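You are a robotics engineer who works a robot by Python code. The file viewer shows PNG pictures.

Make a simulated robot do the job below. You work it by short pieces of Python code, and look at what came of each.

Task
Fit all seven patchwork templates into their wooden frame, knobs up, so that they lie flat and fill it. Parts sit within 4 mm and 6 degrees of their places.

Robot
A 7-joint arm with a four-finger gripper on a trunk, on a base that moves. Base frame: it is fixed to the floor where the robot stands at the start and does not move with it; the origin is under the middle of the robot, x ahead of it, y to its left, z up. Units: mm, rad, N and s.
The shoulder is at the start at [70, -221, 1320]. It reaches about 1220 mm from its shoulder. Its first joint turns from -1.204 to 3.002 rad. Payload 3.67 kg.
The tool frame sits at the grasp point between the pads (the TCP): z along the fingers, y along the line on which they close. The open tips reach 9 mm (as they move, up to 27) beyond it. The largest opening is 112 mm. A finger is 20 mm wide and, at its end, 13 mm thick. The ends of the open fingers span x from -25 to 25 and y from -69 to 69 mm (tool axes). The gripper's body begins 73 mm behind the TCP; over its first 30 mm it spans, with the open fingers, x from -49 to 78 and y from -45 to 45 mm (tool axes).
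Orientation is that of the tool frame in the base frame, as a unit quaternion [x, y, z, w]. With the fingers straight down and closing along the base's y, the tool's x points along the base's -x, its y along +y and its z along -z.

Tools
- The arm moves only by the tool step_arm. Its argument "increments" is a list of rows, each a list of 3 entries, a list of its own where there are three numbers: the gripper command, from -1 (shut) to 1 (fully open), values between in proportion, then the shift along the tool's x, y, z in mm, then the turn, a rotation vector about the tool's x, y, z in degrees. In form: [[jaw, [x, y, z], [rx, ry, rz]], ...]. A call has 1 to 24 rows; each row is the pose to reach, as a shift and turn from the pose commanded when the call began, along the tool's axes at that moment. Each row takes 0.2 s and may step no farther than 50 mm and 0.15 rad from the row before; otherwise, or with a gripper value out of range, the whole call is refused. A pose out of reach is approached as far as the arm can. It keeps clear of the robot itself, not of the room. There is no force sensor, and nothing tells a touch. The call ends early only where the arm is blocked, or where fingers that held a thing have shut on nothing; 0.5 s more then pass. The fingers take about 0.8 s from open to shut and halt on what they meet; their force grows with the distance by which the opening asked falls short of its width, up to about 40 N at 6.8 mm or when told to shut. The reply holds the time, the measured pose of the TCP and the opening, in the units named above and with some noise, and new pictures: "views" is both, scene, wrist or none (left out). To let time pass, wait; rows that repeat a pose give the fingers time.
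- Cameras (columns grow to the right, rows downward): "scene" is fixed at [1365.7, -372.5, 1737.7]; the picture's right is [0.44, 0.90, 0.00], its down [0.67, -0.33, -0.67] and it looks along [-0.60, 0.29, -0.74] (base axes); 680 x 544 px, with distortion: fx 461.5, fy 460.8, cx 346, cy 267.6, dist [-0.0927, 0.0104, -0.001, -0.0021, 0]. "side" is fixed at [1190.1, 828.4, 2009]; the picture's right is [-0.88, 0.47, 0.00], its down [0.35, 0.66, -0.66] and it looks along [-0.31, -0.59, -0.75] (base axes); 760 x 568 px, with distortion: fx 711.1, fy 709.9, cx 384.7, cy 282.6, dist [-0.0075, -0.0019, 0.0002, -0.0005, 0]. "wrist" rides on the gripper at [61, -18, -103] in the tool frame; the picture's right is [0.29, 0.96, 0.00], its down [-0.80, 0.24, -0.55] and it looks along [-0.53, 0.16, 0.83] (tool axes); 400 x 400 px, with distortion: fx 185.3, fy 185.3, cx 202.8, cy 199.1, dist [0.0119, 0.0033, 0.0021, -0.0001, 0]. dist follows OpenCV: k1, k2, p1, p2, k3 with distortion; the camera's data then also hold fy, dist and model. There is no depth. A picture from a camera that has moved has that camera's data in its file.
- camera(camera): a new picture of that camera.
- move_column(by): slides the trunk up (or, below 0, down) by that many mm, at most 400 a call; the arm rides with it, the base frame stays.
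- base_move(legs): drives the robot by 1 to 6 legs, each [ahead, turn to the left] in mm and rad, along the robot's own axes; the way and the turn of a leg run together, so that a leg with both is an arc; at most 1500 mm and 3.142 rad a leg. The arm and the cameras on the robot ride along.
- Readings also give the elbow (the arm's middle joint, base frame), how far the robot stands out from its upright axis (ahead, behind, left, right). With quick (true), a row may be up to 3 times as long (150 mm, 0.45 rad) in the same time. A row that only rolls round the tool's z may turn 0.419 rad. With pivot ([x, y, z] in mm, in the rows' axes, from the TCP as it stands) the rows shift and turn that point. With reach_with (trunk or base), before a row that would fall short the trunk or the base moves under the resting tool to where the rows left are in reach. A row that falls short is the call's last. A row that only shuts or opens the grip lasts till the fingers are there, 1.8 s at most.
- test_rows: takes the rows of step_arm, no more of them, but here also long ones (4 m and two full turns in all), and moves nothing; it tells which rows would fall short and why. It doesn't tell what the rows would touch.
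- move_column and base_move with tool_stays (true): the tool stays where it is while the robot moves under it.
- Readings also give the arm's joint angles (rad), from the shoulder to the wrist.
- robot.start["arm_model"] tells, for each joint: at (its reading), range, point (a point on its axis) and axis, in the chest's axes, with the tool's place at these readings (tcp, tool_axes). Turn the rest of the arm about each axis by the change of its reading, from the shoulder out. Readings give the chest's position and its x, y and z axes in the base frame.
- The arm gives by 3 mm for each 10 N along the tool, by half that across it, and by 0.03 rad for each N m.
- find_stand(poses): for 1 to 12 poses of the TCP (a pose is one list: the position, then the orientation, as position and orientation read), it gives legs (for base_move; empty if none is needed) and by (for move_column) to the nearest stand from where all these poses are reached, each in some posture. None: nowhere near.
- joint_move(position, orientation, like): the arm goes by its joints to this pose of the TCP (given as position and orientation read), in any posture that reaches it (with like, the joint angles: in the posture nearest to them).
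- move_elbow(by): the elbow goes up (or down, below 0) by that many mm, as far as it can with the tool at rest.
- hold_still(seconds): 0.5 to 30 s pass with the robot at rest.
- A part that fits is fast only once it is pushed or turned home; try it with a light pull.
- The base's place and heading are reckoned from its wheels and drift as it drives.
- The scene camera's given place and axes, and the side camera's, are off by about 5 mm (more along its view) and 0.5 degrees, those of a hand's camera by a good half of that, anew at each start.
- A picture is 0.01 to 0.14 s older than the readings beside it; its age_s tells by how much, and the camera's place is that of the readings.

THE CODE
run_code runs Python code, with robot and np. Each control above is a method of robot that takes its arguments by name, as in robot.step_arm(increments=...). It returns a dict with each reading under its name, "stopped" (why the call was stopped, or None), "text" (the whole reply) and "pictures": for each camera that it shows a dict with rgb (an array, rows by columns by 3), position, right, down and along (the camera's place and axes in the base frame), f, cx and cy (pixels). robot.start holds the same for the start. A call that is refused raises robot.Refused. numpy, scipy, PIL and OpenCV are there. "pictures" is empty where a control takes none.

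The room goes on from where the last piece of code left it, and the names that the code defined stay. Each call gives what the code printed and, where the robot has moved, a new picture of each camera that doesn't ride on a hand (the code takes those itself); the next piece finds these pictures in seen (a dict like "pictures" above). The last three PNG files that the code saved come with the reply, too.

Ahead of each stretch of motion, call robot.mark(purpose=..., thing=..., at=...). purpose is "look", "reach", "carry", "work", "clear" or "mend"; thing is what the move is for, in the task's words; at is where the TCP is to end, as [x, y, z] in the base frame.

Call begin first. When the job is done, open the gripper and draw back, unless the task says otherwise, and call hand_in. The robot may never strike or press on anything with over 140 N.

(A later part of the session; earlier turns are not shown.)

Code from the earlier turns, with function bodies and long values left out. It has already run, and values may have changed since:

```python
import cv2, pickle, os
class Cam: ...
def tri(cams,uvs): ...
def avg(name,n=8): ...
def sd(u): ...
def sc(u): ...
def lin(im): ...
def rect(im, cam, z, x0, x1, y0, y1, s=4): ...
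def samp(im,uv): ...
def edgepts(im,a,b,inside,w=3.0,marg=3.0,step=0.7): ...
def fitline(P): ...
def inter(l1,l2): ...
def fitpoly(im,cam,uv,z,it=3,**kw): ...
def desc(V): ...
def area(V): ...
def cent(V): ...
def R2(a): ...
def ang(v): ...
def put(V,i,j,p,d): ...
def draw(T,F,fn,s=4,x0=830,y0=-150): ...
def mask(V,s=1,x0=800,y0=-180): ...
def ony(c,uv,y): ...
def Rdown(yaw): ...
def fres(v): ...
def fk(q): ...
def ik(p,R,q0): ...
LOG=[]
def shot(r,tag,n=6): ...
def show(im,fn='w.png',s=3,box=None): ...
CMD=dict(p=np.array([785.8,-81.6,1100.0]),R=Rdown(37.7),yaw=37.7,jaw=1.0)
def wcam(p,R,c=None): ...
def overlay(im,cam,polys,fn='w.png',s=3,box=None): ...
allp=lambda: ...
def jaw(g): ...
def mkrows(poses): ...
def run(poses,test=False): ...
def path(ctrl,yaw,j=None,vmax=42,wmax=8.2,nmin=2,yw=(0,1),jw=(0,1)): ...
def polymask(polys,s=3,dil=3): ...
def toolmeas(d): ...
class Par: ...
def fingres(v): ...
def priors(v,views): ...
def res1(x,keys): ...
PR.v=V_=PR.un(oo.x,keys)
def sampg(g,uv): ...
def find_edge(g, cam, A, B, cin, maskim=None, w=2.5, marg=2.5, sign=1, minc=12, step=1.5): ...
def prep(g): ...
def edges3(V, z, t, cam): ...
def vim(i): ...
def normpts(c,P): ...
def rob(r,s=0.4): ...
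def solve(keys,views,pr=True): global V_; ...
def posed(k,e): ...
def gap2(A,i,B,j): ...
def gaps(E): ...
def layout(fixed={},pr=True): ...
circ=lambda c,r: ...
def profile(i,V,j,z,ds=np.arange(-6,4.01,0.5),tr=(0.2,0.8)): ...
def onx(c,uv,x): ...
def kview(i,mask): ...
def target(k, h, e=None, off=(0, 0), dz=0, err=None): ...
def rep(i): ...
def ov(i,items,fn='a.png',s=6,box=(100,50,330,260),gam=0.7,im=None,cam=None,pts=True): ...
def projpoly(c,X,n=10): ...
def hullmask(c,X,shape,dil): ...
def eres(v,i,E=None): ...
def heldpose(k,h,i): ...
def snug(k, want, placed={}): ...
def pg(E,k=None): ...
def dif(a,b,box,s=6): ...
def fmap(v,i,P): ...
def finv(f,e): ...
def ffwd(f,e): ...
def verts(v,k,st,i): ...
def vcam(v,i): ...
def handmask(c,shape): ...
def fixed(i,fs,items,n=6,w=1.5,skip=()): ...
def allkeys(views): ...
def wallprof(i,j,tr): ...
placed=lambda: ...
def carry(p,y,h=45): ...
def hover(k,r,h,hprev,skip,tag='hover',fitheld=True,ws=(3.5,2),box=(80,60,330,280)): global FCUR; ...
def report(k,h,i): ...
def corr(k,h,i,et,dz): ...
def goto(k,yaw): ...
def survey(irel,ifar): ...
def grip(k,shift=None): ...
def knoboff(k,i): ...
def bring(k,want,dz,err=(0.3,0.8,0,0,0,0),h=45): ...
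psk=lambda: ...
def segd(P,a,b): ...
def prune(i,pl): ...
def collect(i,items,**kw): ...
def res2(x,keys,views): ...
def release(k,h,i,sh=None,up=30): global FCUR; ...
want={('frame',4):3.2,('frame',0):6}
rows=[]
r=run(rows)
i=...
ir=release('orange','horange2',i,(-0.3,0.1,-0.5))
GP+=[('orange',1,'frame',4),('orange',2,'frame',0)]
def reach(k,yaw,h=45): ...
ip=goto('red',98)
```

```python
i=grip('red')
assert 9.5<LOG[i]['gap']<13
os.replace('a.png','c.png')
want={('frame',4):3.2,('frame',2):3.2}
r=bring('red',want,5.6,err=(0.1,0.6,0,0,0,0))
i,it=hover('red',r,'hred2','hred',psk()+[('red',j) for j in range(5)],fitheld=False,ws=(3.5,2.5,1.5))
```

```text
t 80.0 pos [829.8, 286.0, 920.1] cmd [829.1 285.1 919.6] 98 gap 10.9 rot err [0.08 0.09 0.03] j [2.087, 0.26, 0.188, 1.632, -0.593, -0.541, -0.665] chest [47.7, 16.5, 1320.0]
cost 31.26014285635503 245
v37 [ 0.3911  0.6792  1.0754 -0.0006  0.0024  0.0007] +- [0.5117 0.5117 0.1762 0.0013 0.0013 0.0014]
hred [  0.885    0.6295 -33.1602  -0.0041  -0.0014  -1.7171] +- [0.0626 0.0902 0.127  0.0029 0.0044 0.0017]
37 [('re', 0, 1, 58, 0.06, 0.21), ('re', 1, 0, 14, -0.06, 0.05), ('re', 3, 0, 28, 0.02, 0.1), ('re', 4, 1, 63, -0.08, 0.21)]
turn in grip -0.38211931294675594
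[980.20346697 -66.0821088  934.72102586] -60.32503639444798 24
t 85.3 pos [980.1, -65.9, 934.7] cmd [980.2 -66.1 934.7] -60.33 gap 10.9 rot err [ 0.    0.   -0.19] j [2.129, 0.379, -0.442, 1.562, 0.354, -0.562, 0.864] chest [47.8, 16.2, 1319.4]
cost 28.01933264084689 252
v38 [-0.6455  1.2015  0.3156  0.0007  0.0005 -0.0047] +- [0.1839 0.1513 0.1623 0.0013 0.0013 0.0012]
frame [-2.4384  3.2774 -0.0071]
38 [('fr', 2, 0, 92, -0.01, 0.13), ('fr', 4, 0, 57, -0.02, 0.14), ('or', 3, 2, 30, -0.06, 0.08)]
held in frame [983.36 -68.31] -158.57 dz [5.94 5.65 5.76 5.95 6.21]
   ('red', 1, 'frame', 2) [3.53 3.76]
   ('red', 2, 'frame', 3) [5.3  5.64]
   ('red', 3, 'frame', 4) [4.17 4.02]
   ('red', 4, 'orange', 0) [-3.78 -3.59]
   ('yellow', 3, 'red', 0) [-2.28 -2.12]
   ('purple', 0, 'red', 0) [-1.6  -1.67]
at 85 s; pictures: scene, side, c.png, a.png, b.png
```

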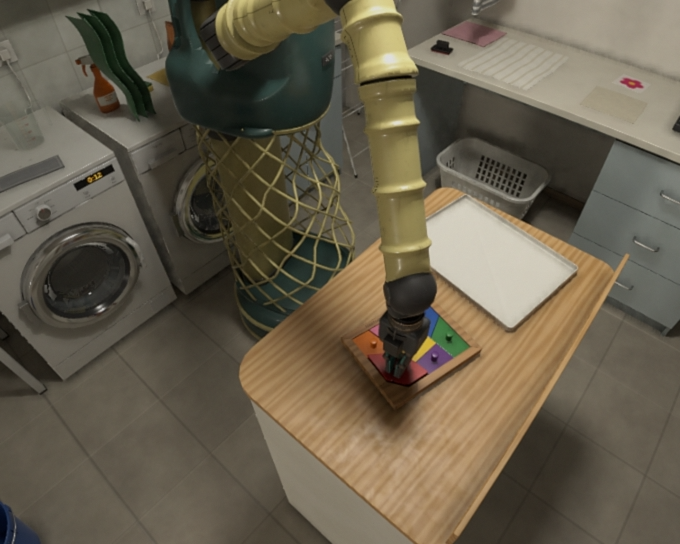

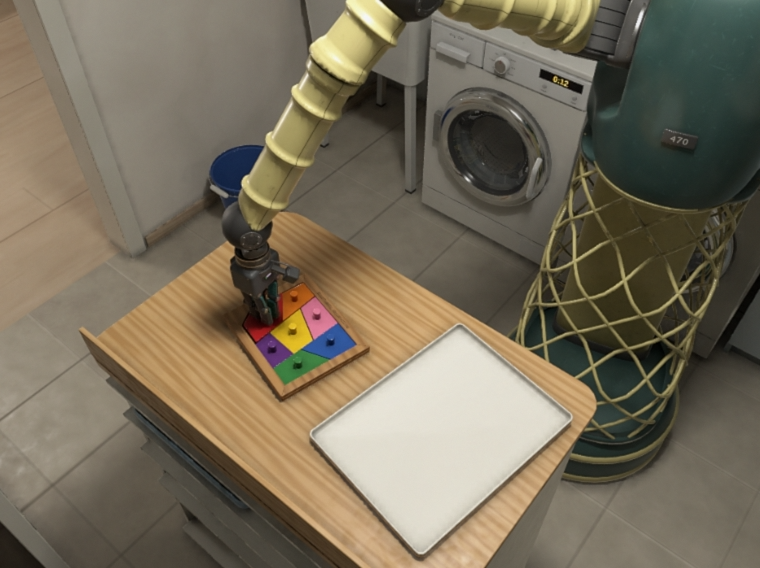

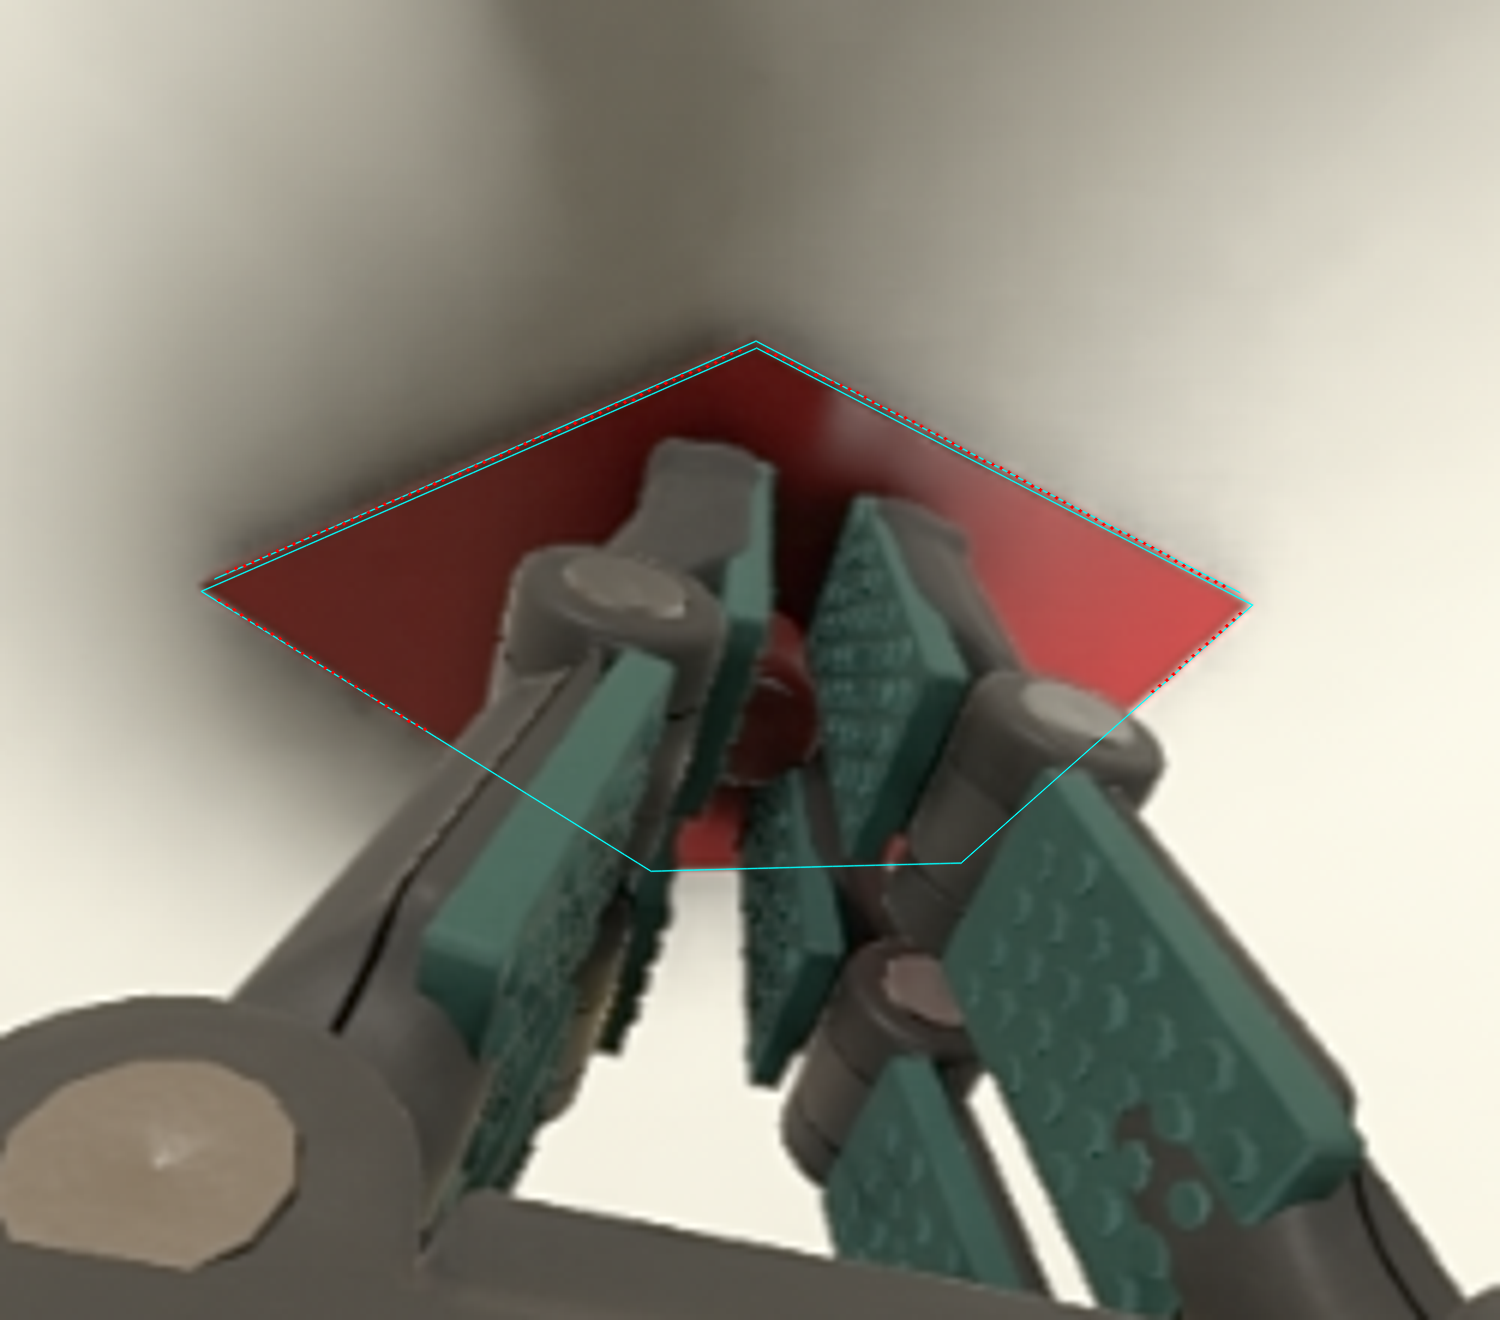

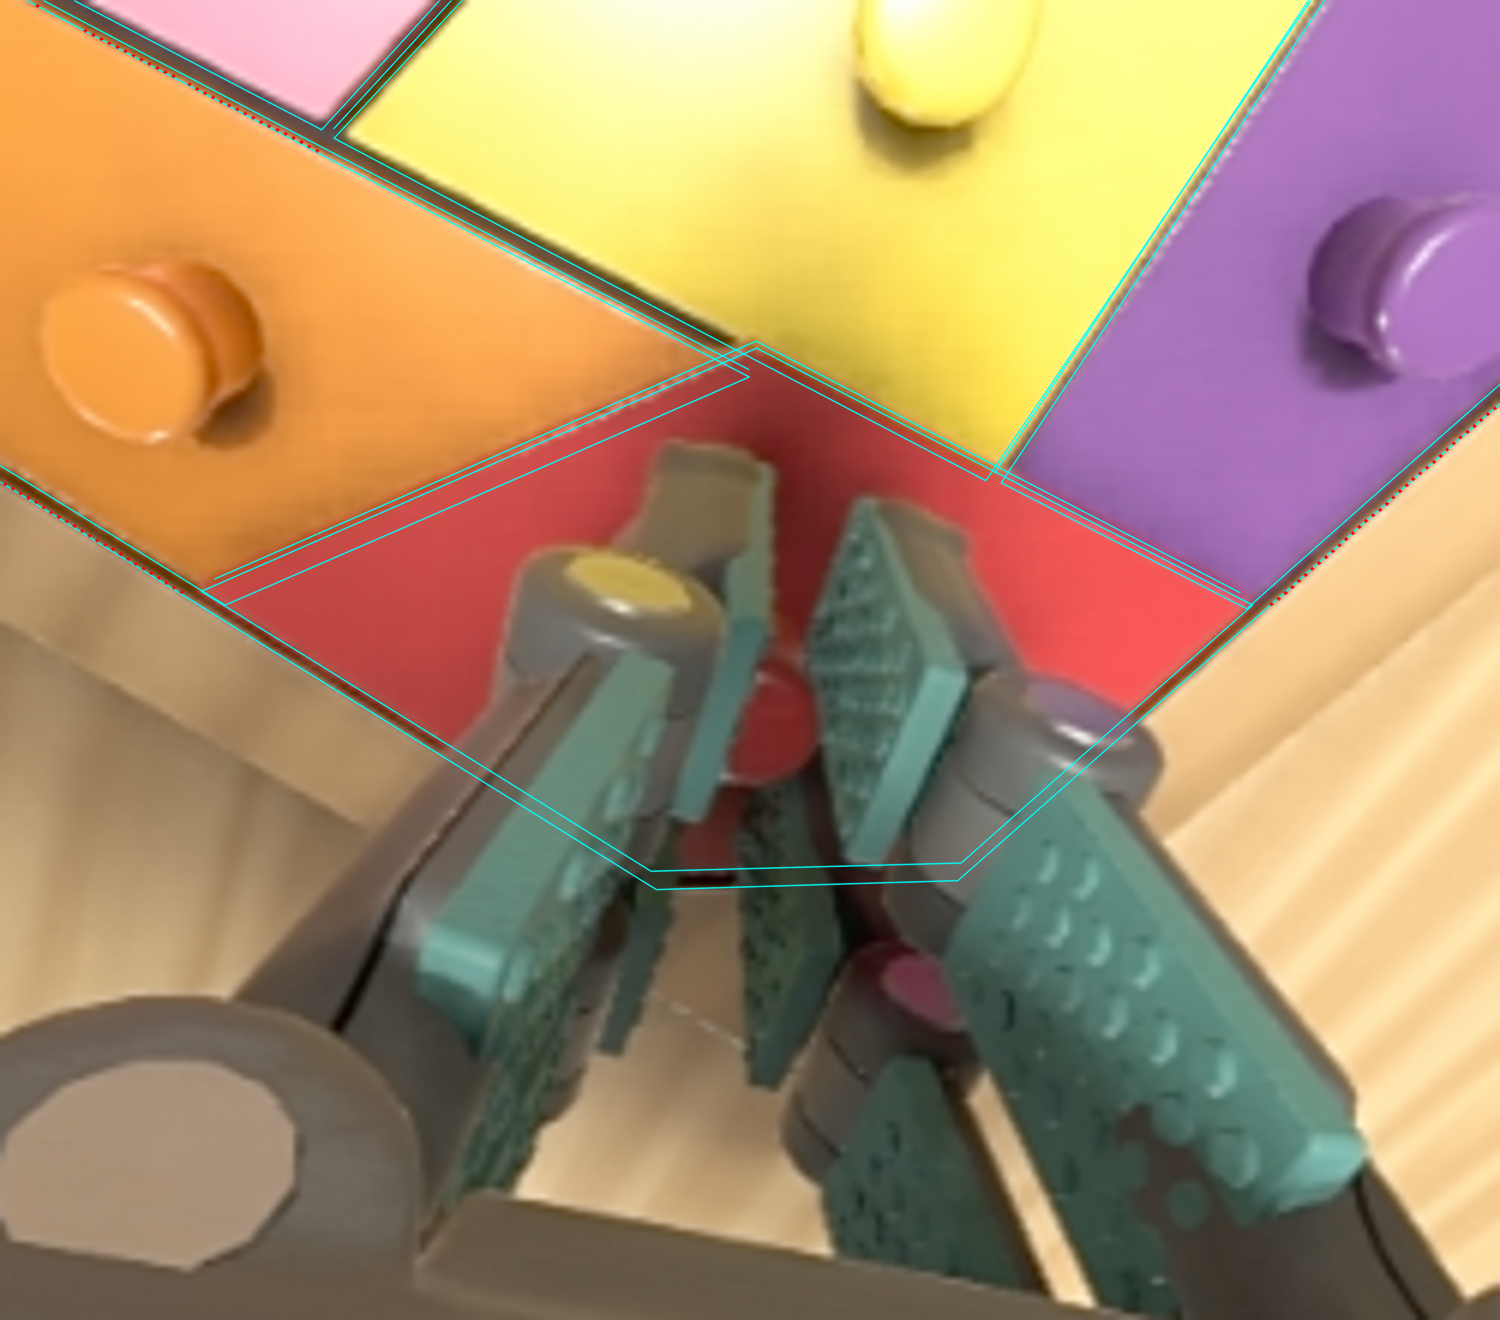

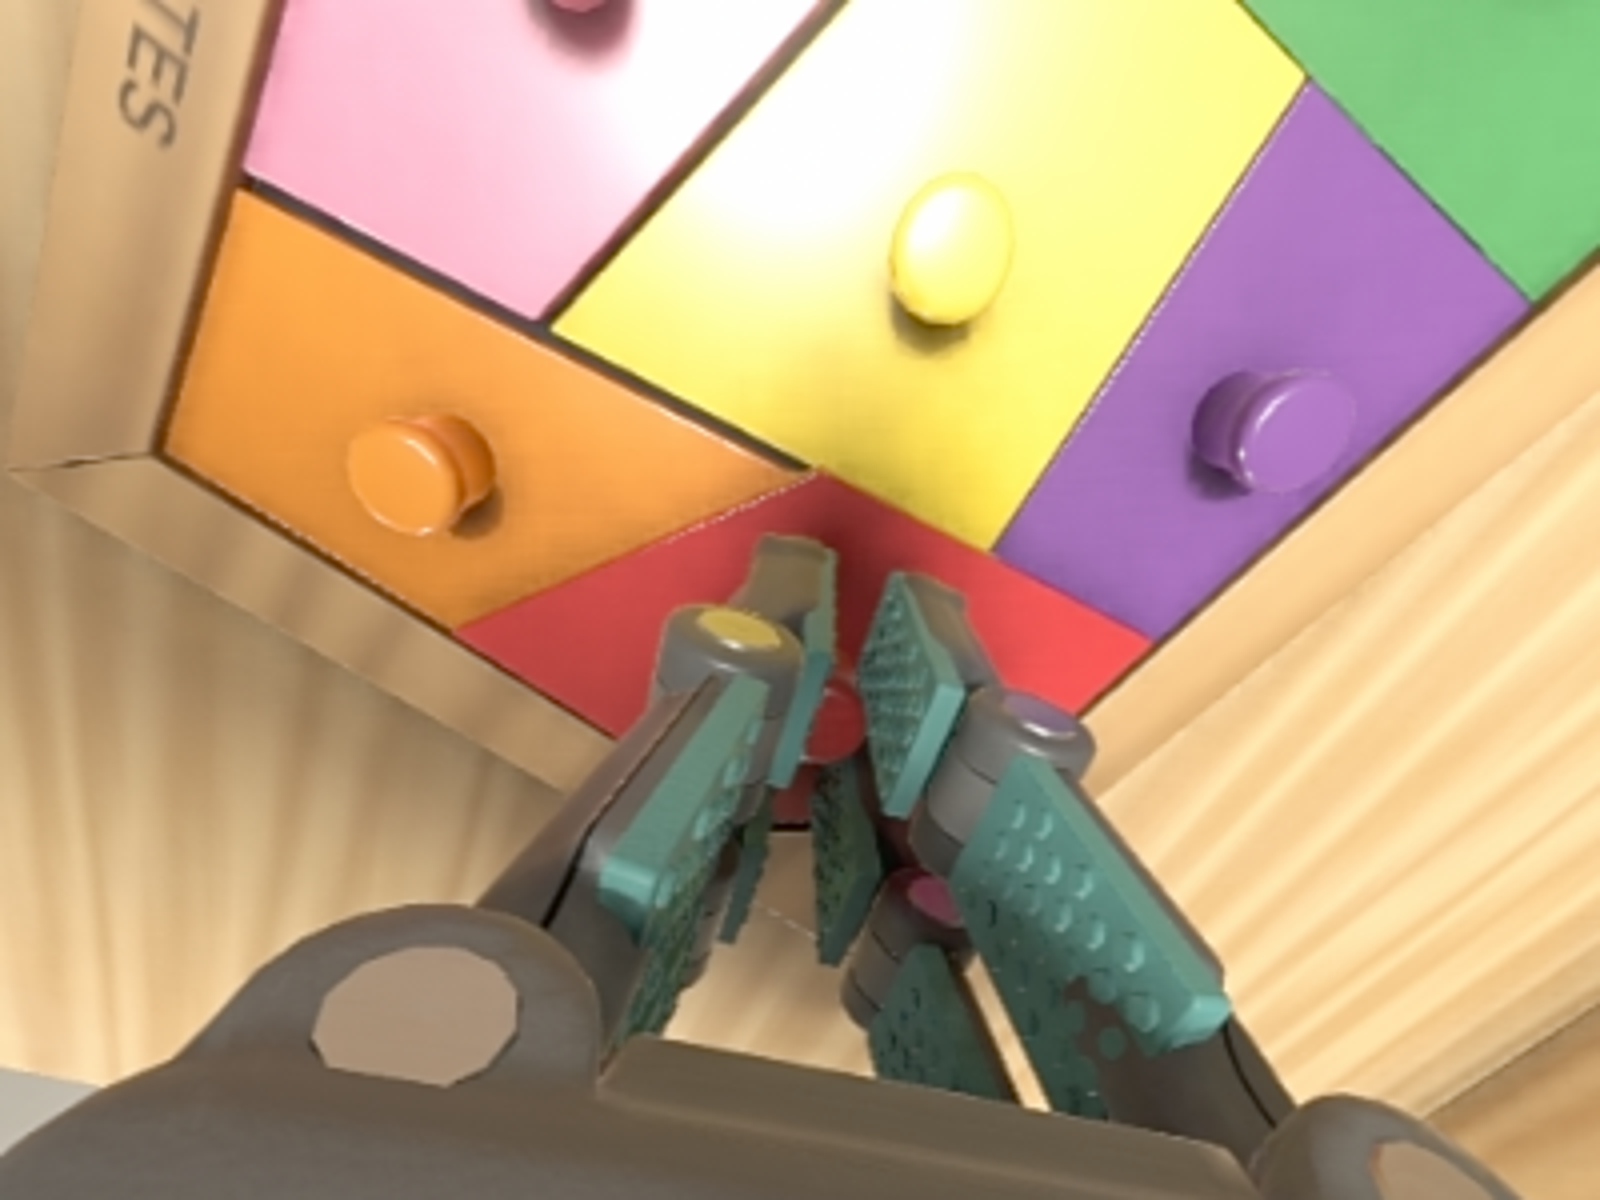

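```python
et=snug('red',{('frame',4):-0.7,('frame',2):-0.7},placed())
p,y=corr('red','hred2',i,et,5.3); print(p-CMD['p'],y-CMD['yaw'])
r=run(path([p],y,vmax=3.2))
i,it=hover('red',r,'hred2','hred2',psk()+[('red',j) for j in range(5)],tag='slide',fitheld=False,ws=(3,1.5))
ov(i,[],'c.png',box=(100,95,310,215),s=8,pts=False,gam=1)
```

```text
[ 4.92411487 -4.18230171 -0.60460561] 0.0045067851554208005
t 86.2 pos [984.7, -67.9, 934.2] cmd [985.1 -70.3 934.1] -60.32 gap 10.9 rot err [ 0.21  0.14 -0.09] j [2.126, 0.387, -0.442, 1.548, 0.353, -0.572, 0.859] chest [48.0, 16.6, 1319.3]
cost 39.959728140813816 286
v39 [-0.6993  1.4357 -1.0382  0.0041  0.0026 -0.0025] +- [0.2139 0.0864 0.1884 0.0013 0.0013 0.001 ]
frame [-2.5147  3.2979 -0.0061]
39 [('fr', 2, 0, 94, 0.01, 0.09), ('fr', 4, 0, 63, 0.05, 0.27), ('pu', 0, 2, 29, 0.05, 0.16), ('ye', 3, 2, 27, -0.11, 0.2)]
held in frame [988.21 -72.17] -158.5 dz [4.12 3.79 3.71 3.84 4.21]
   ('red', 1, 'frame', 2) [-0.69 -0.53]
   ('red', 2, 'frame', 3) [-0.86 -0.57]
   ('red', 3, 'frame', 4) [-0.31 -0.56]
   ('red', 4, 'orange', 0) [2.2 2.3]
   ('yellow', 3, 'red', 0) [3.05 3.22]
   ('purple', 0, 'red', 0) [3.68 3.64]
at 86 s; pictures: scene, side, a.png, b.png, c.png
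```

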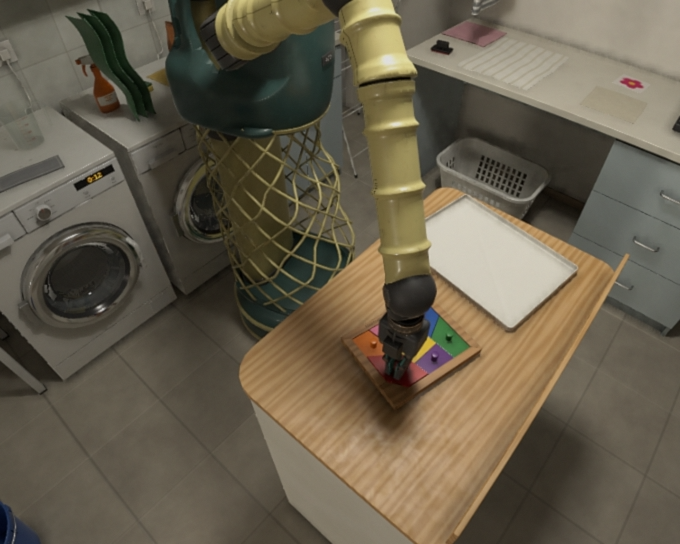

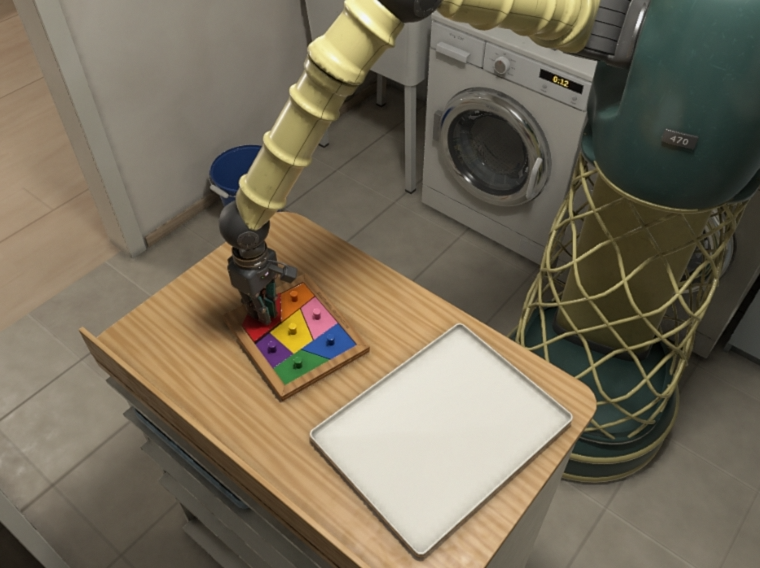

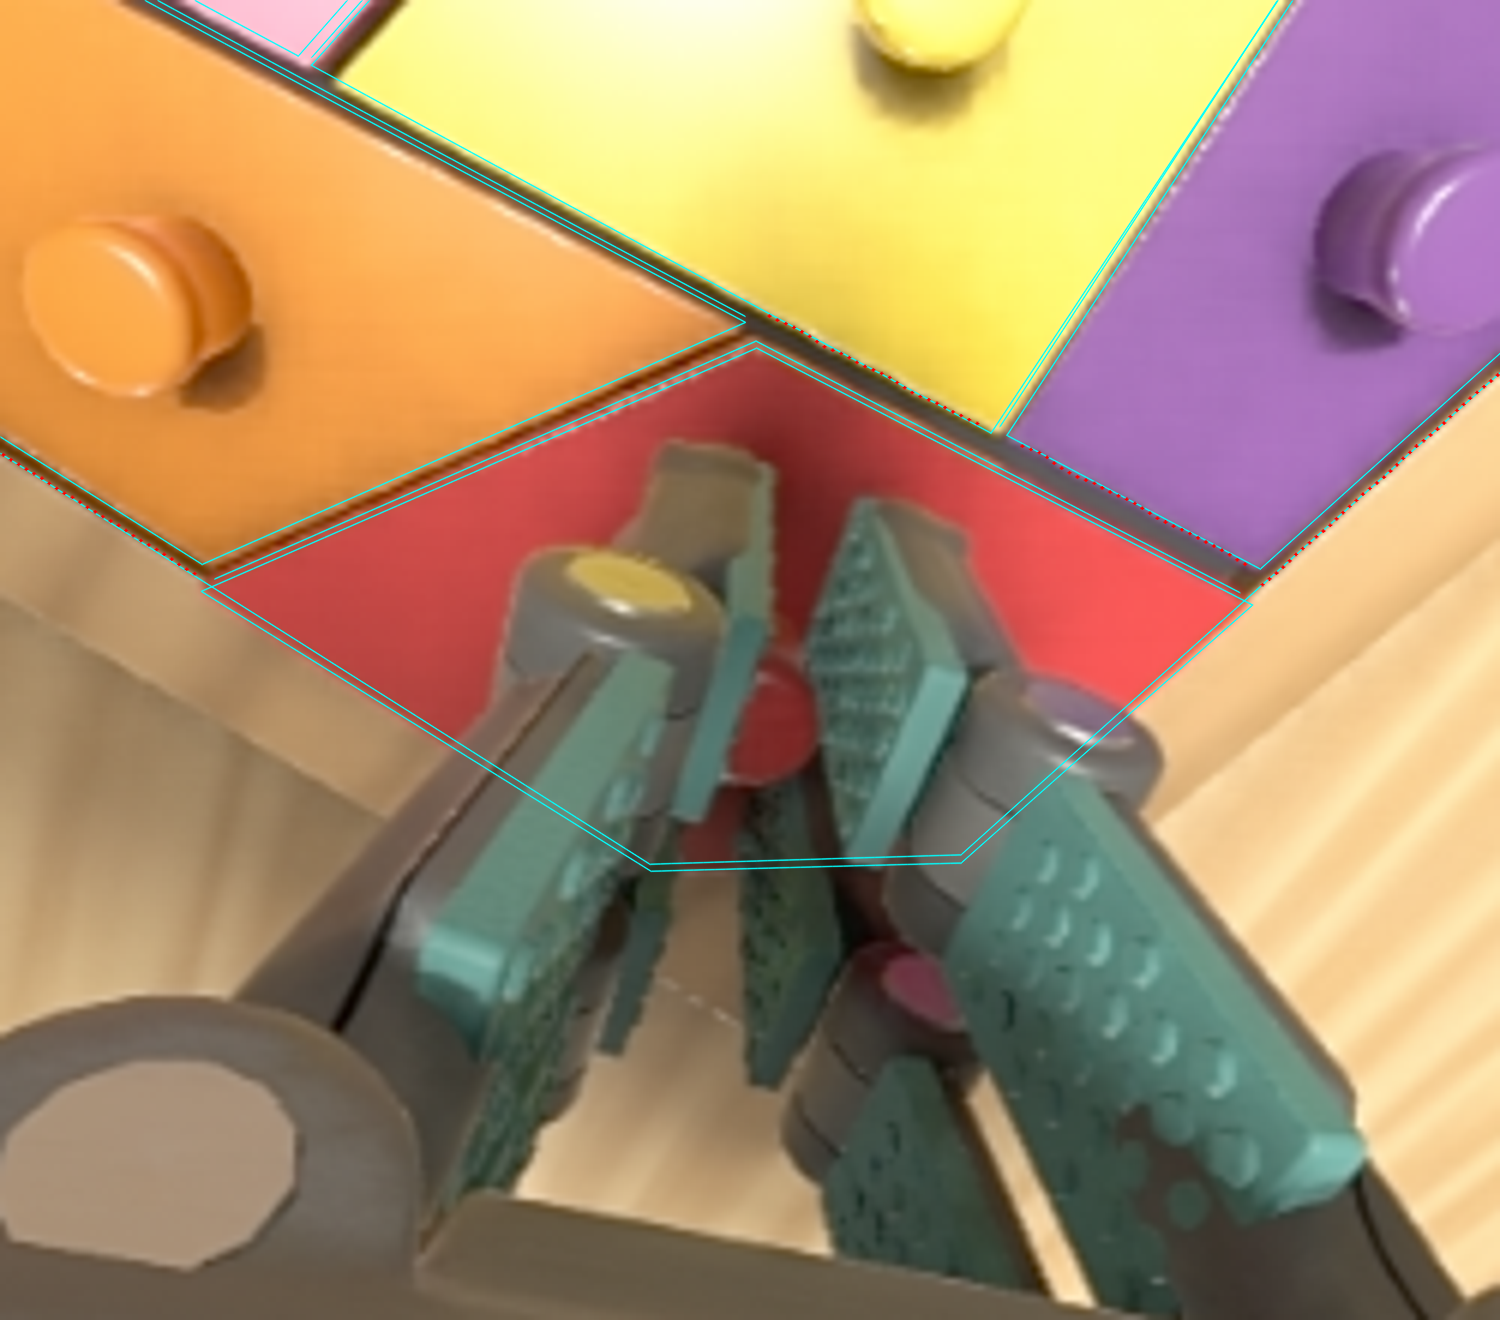

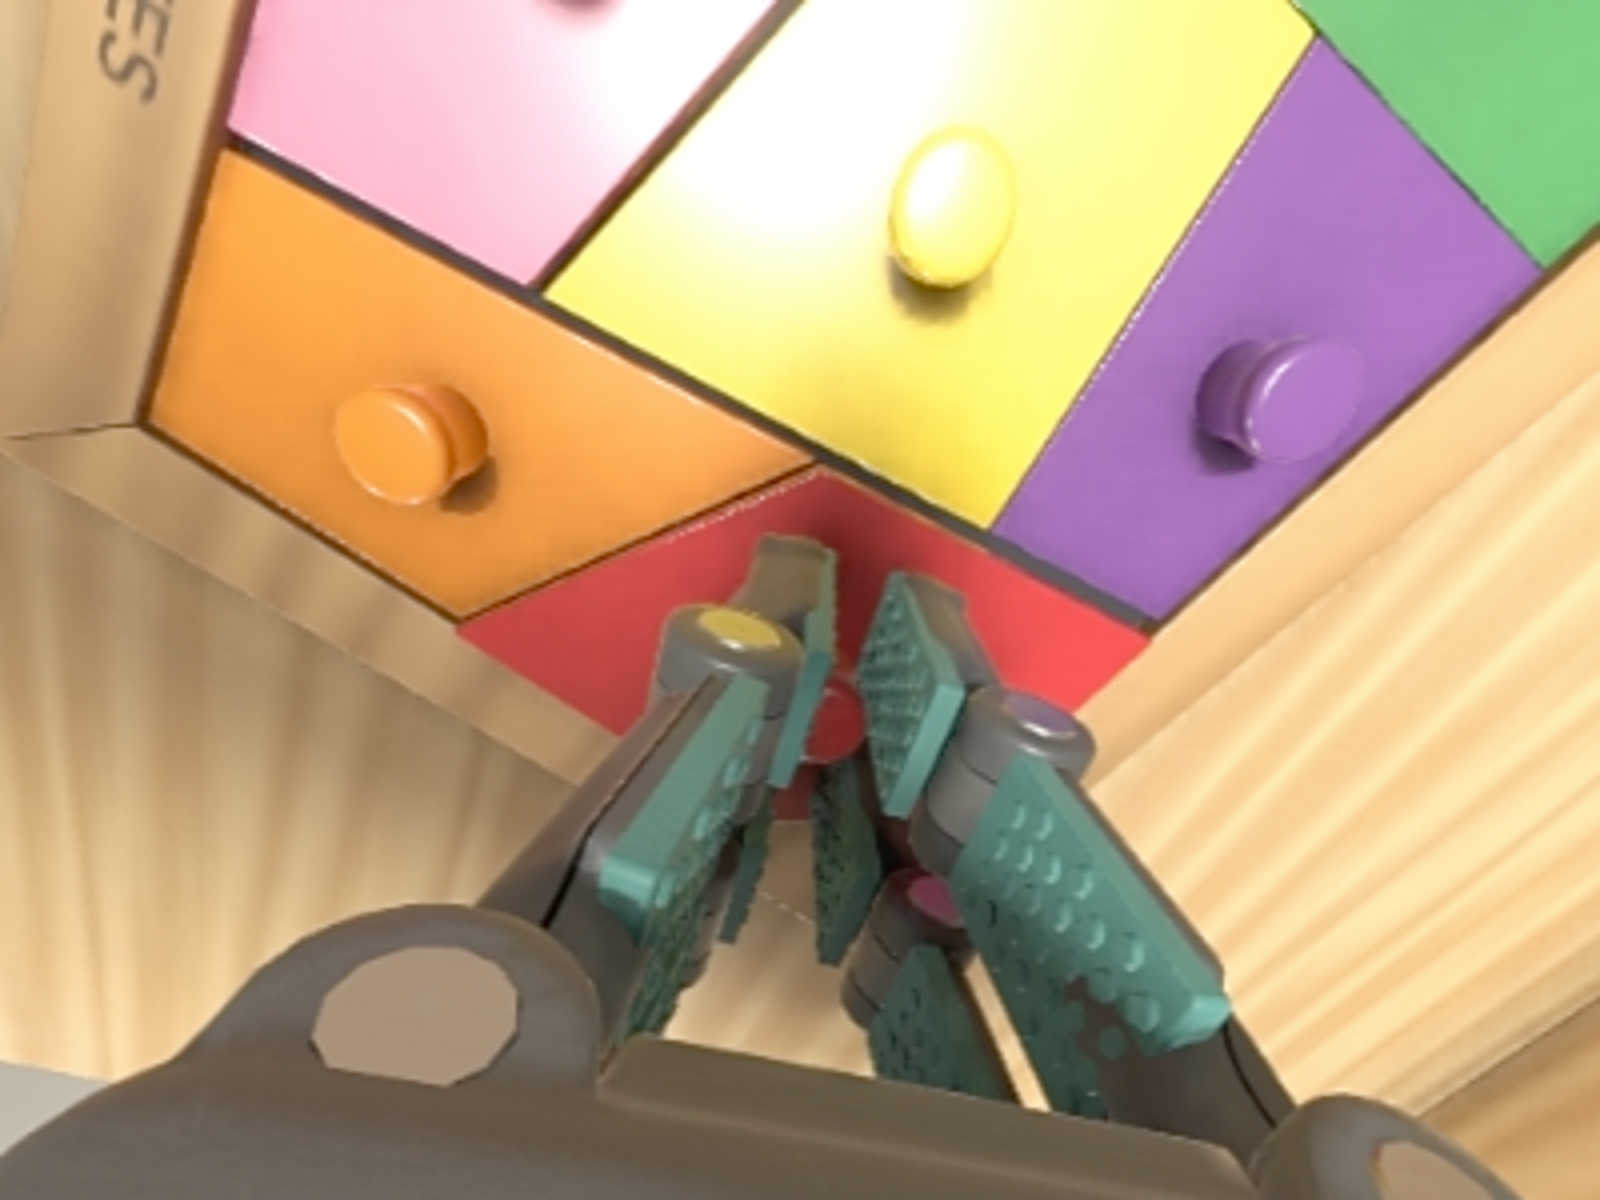

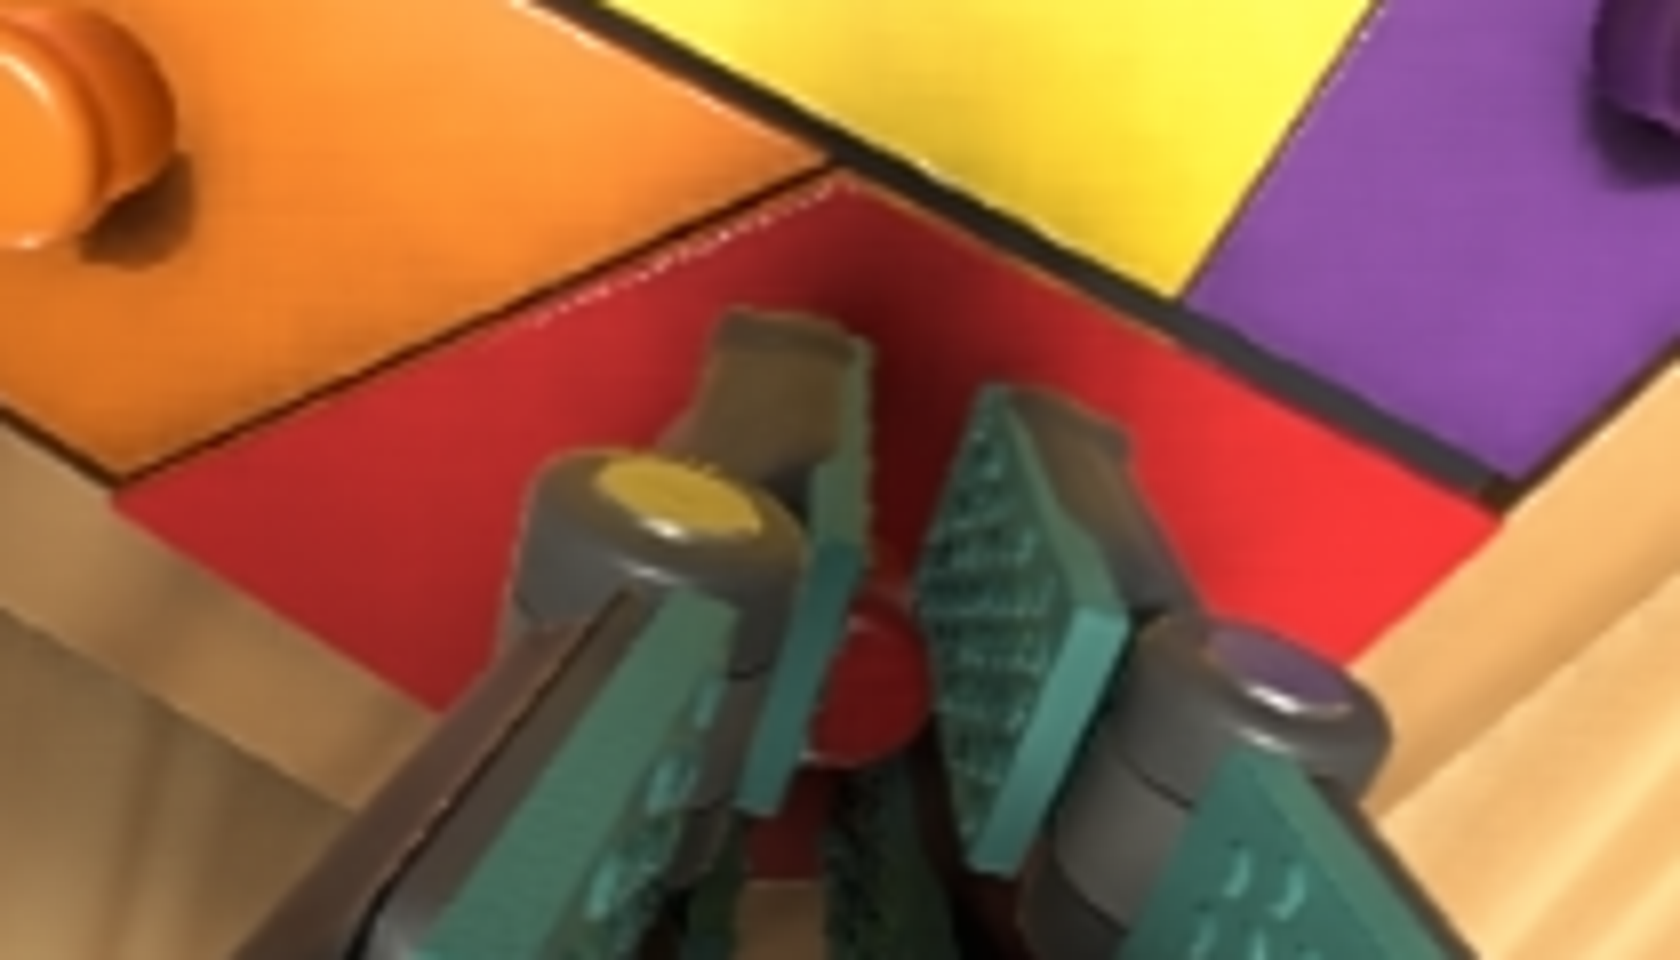

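```python
p=CMD['p']+[-0.2,0.5,-5.2]
r=run(path([p],CMD['yaw'],vmax=3))
i,it=hover('red',r,'hred2','hred2',psk()+[('red',j) for j in range(5)],tag='set',fitheld=False,ws=(3,1.5))
ov(i,[],'c.png',box=(100,95,310,215),s=8,pts=False,gam=1)
```

```text
t 86.8 pos [986.2, -69.4, 928.9] cmd [984.9 -69.8 928.9] -60.32 gap 10.9 rot err [0.16 0.04 0.06] j [2.117, 0.387, -0.438, 1.543, 0.353, -0.567, 0.859] chest [47.9, 16.3, 1319.3]
cost 105.55177113253205 363
v40 [-0.1156  1.3037  0.6993  0.0001  0.0026 -0.0056] +- [0.0863 0.0704 0.1169 0.0012 0.0013 0.0007]
frame [-2.51    3.1862 -0.0063]
40 [('fr', 2, 0, 93, 0.06, 0.07), ('fr', 4, 0, 67, -0.12, 0.1), ('pu', 0, 2, 30, 0.01, 0.1), ('ye', 3, 2, 28, -0.54, 0.13), ('or', 0, 2, 62, -0.09, 0.08), ('or', 3, 2, 10, -1.22, 0.09)]
held in frame [988.6  -71.82] -158.66 dz [0.56 0.13 0.25 0.52 0.92]
   ('red', 1, 'frame', 2) [-1.25 -0.94]
   ('red', 2, 'frame', 3) [-1.   -0.58]
   ('red', 3, 'frame', 4) [-0.04 -0.08]
   ('red', 4, 'orange', 0) [2.26 2.57]
   ('yellow', 3, 'red', 0) [2.89 2.98]
   ('purple', 0, 'red', 0) [3.64 3.5 ]
at 87 s; pictures: scene, side, a.png, b.png, c.png
```

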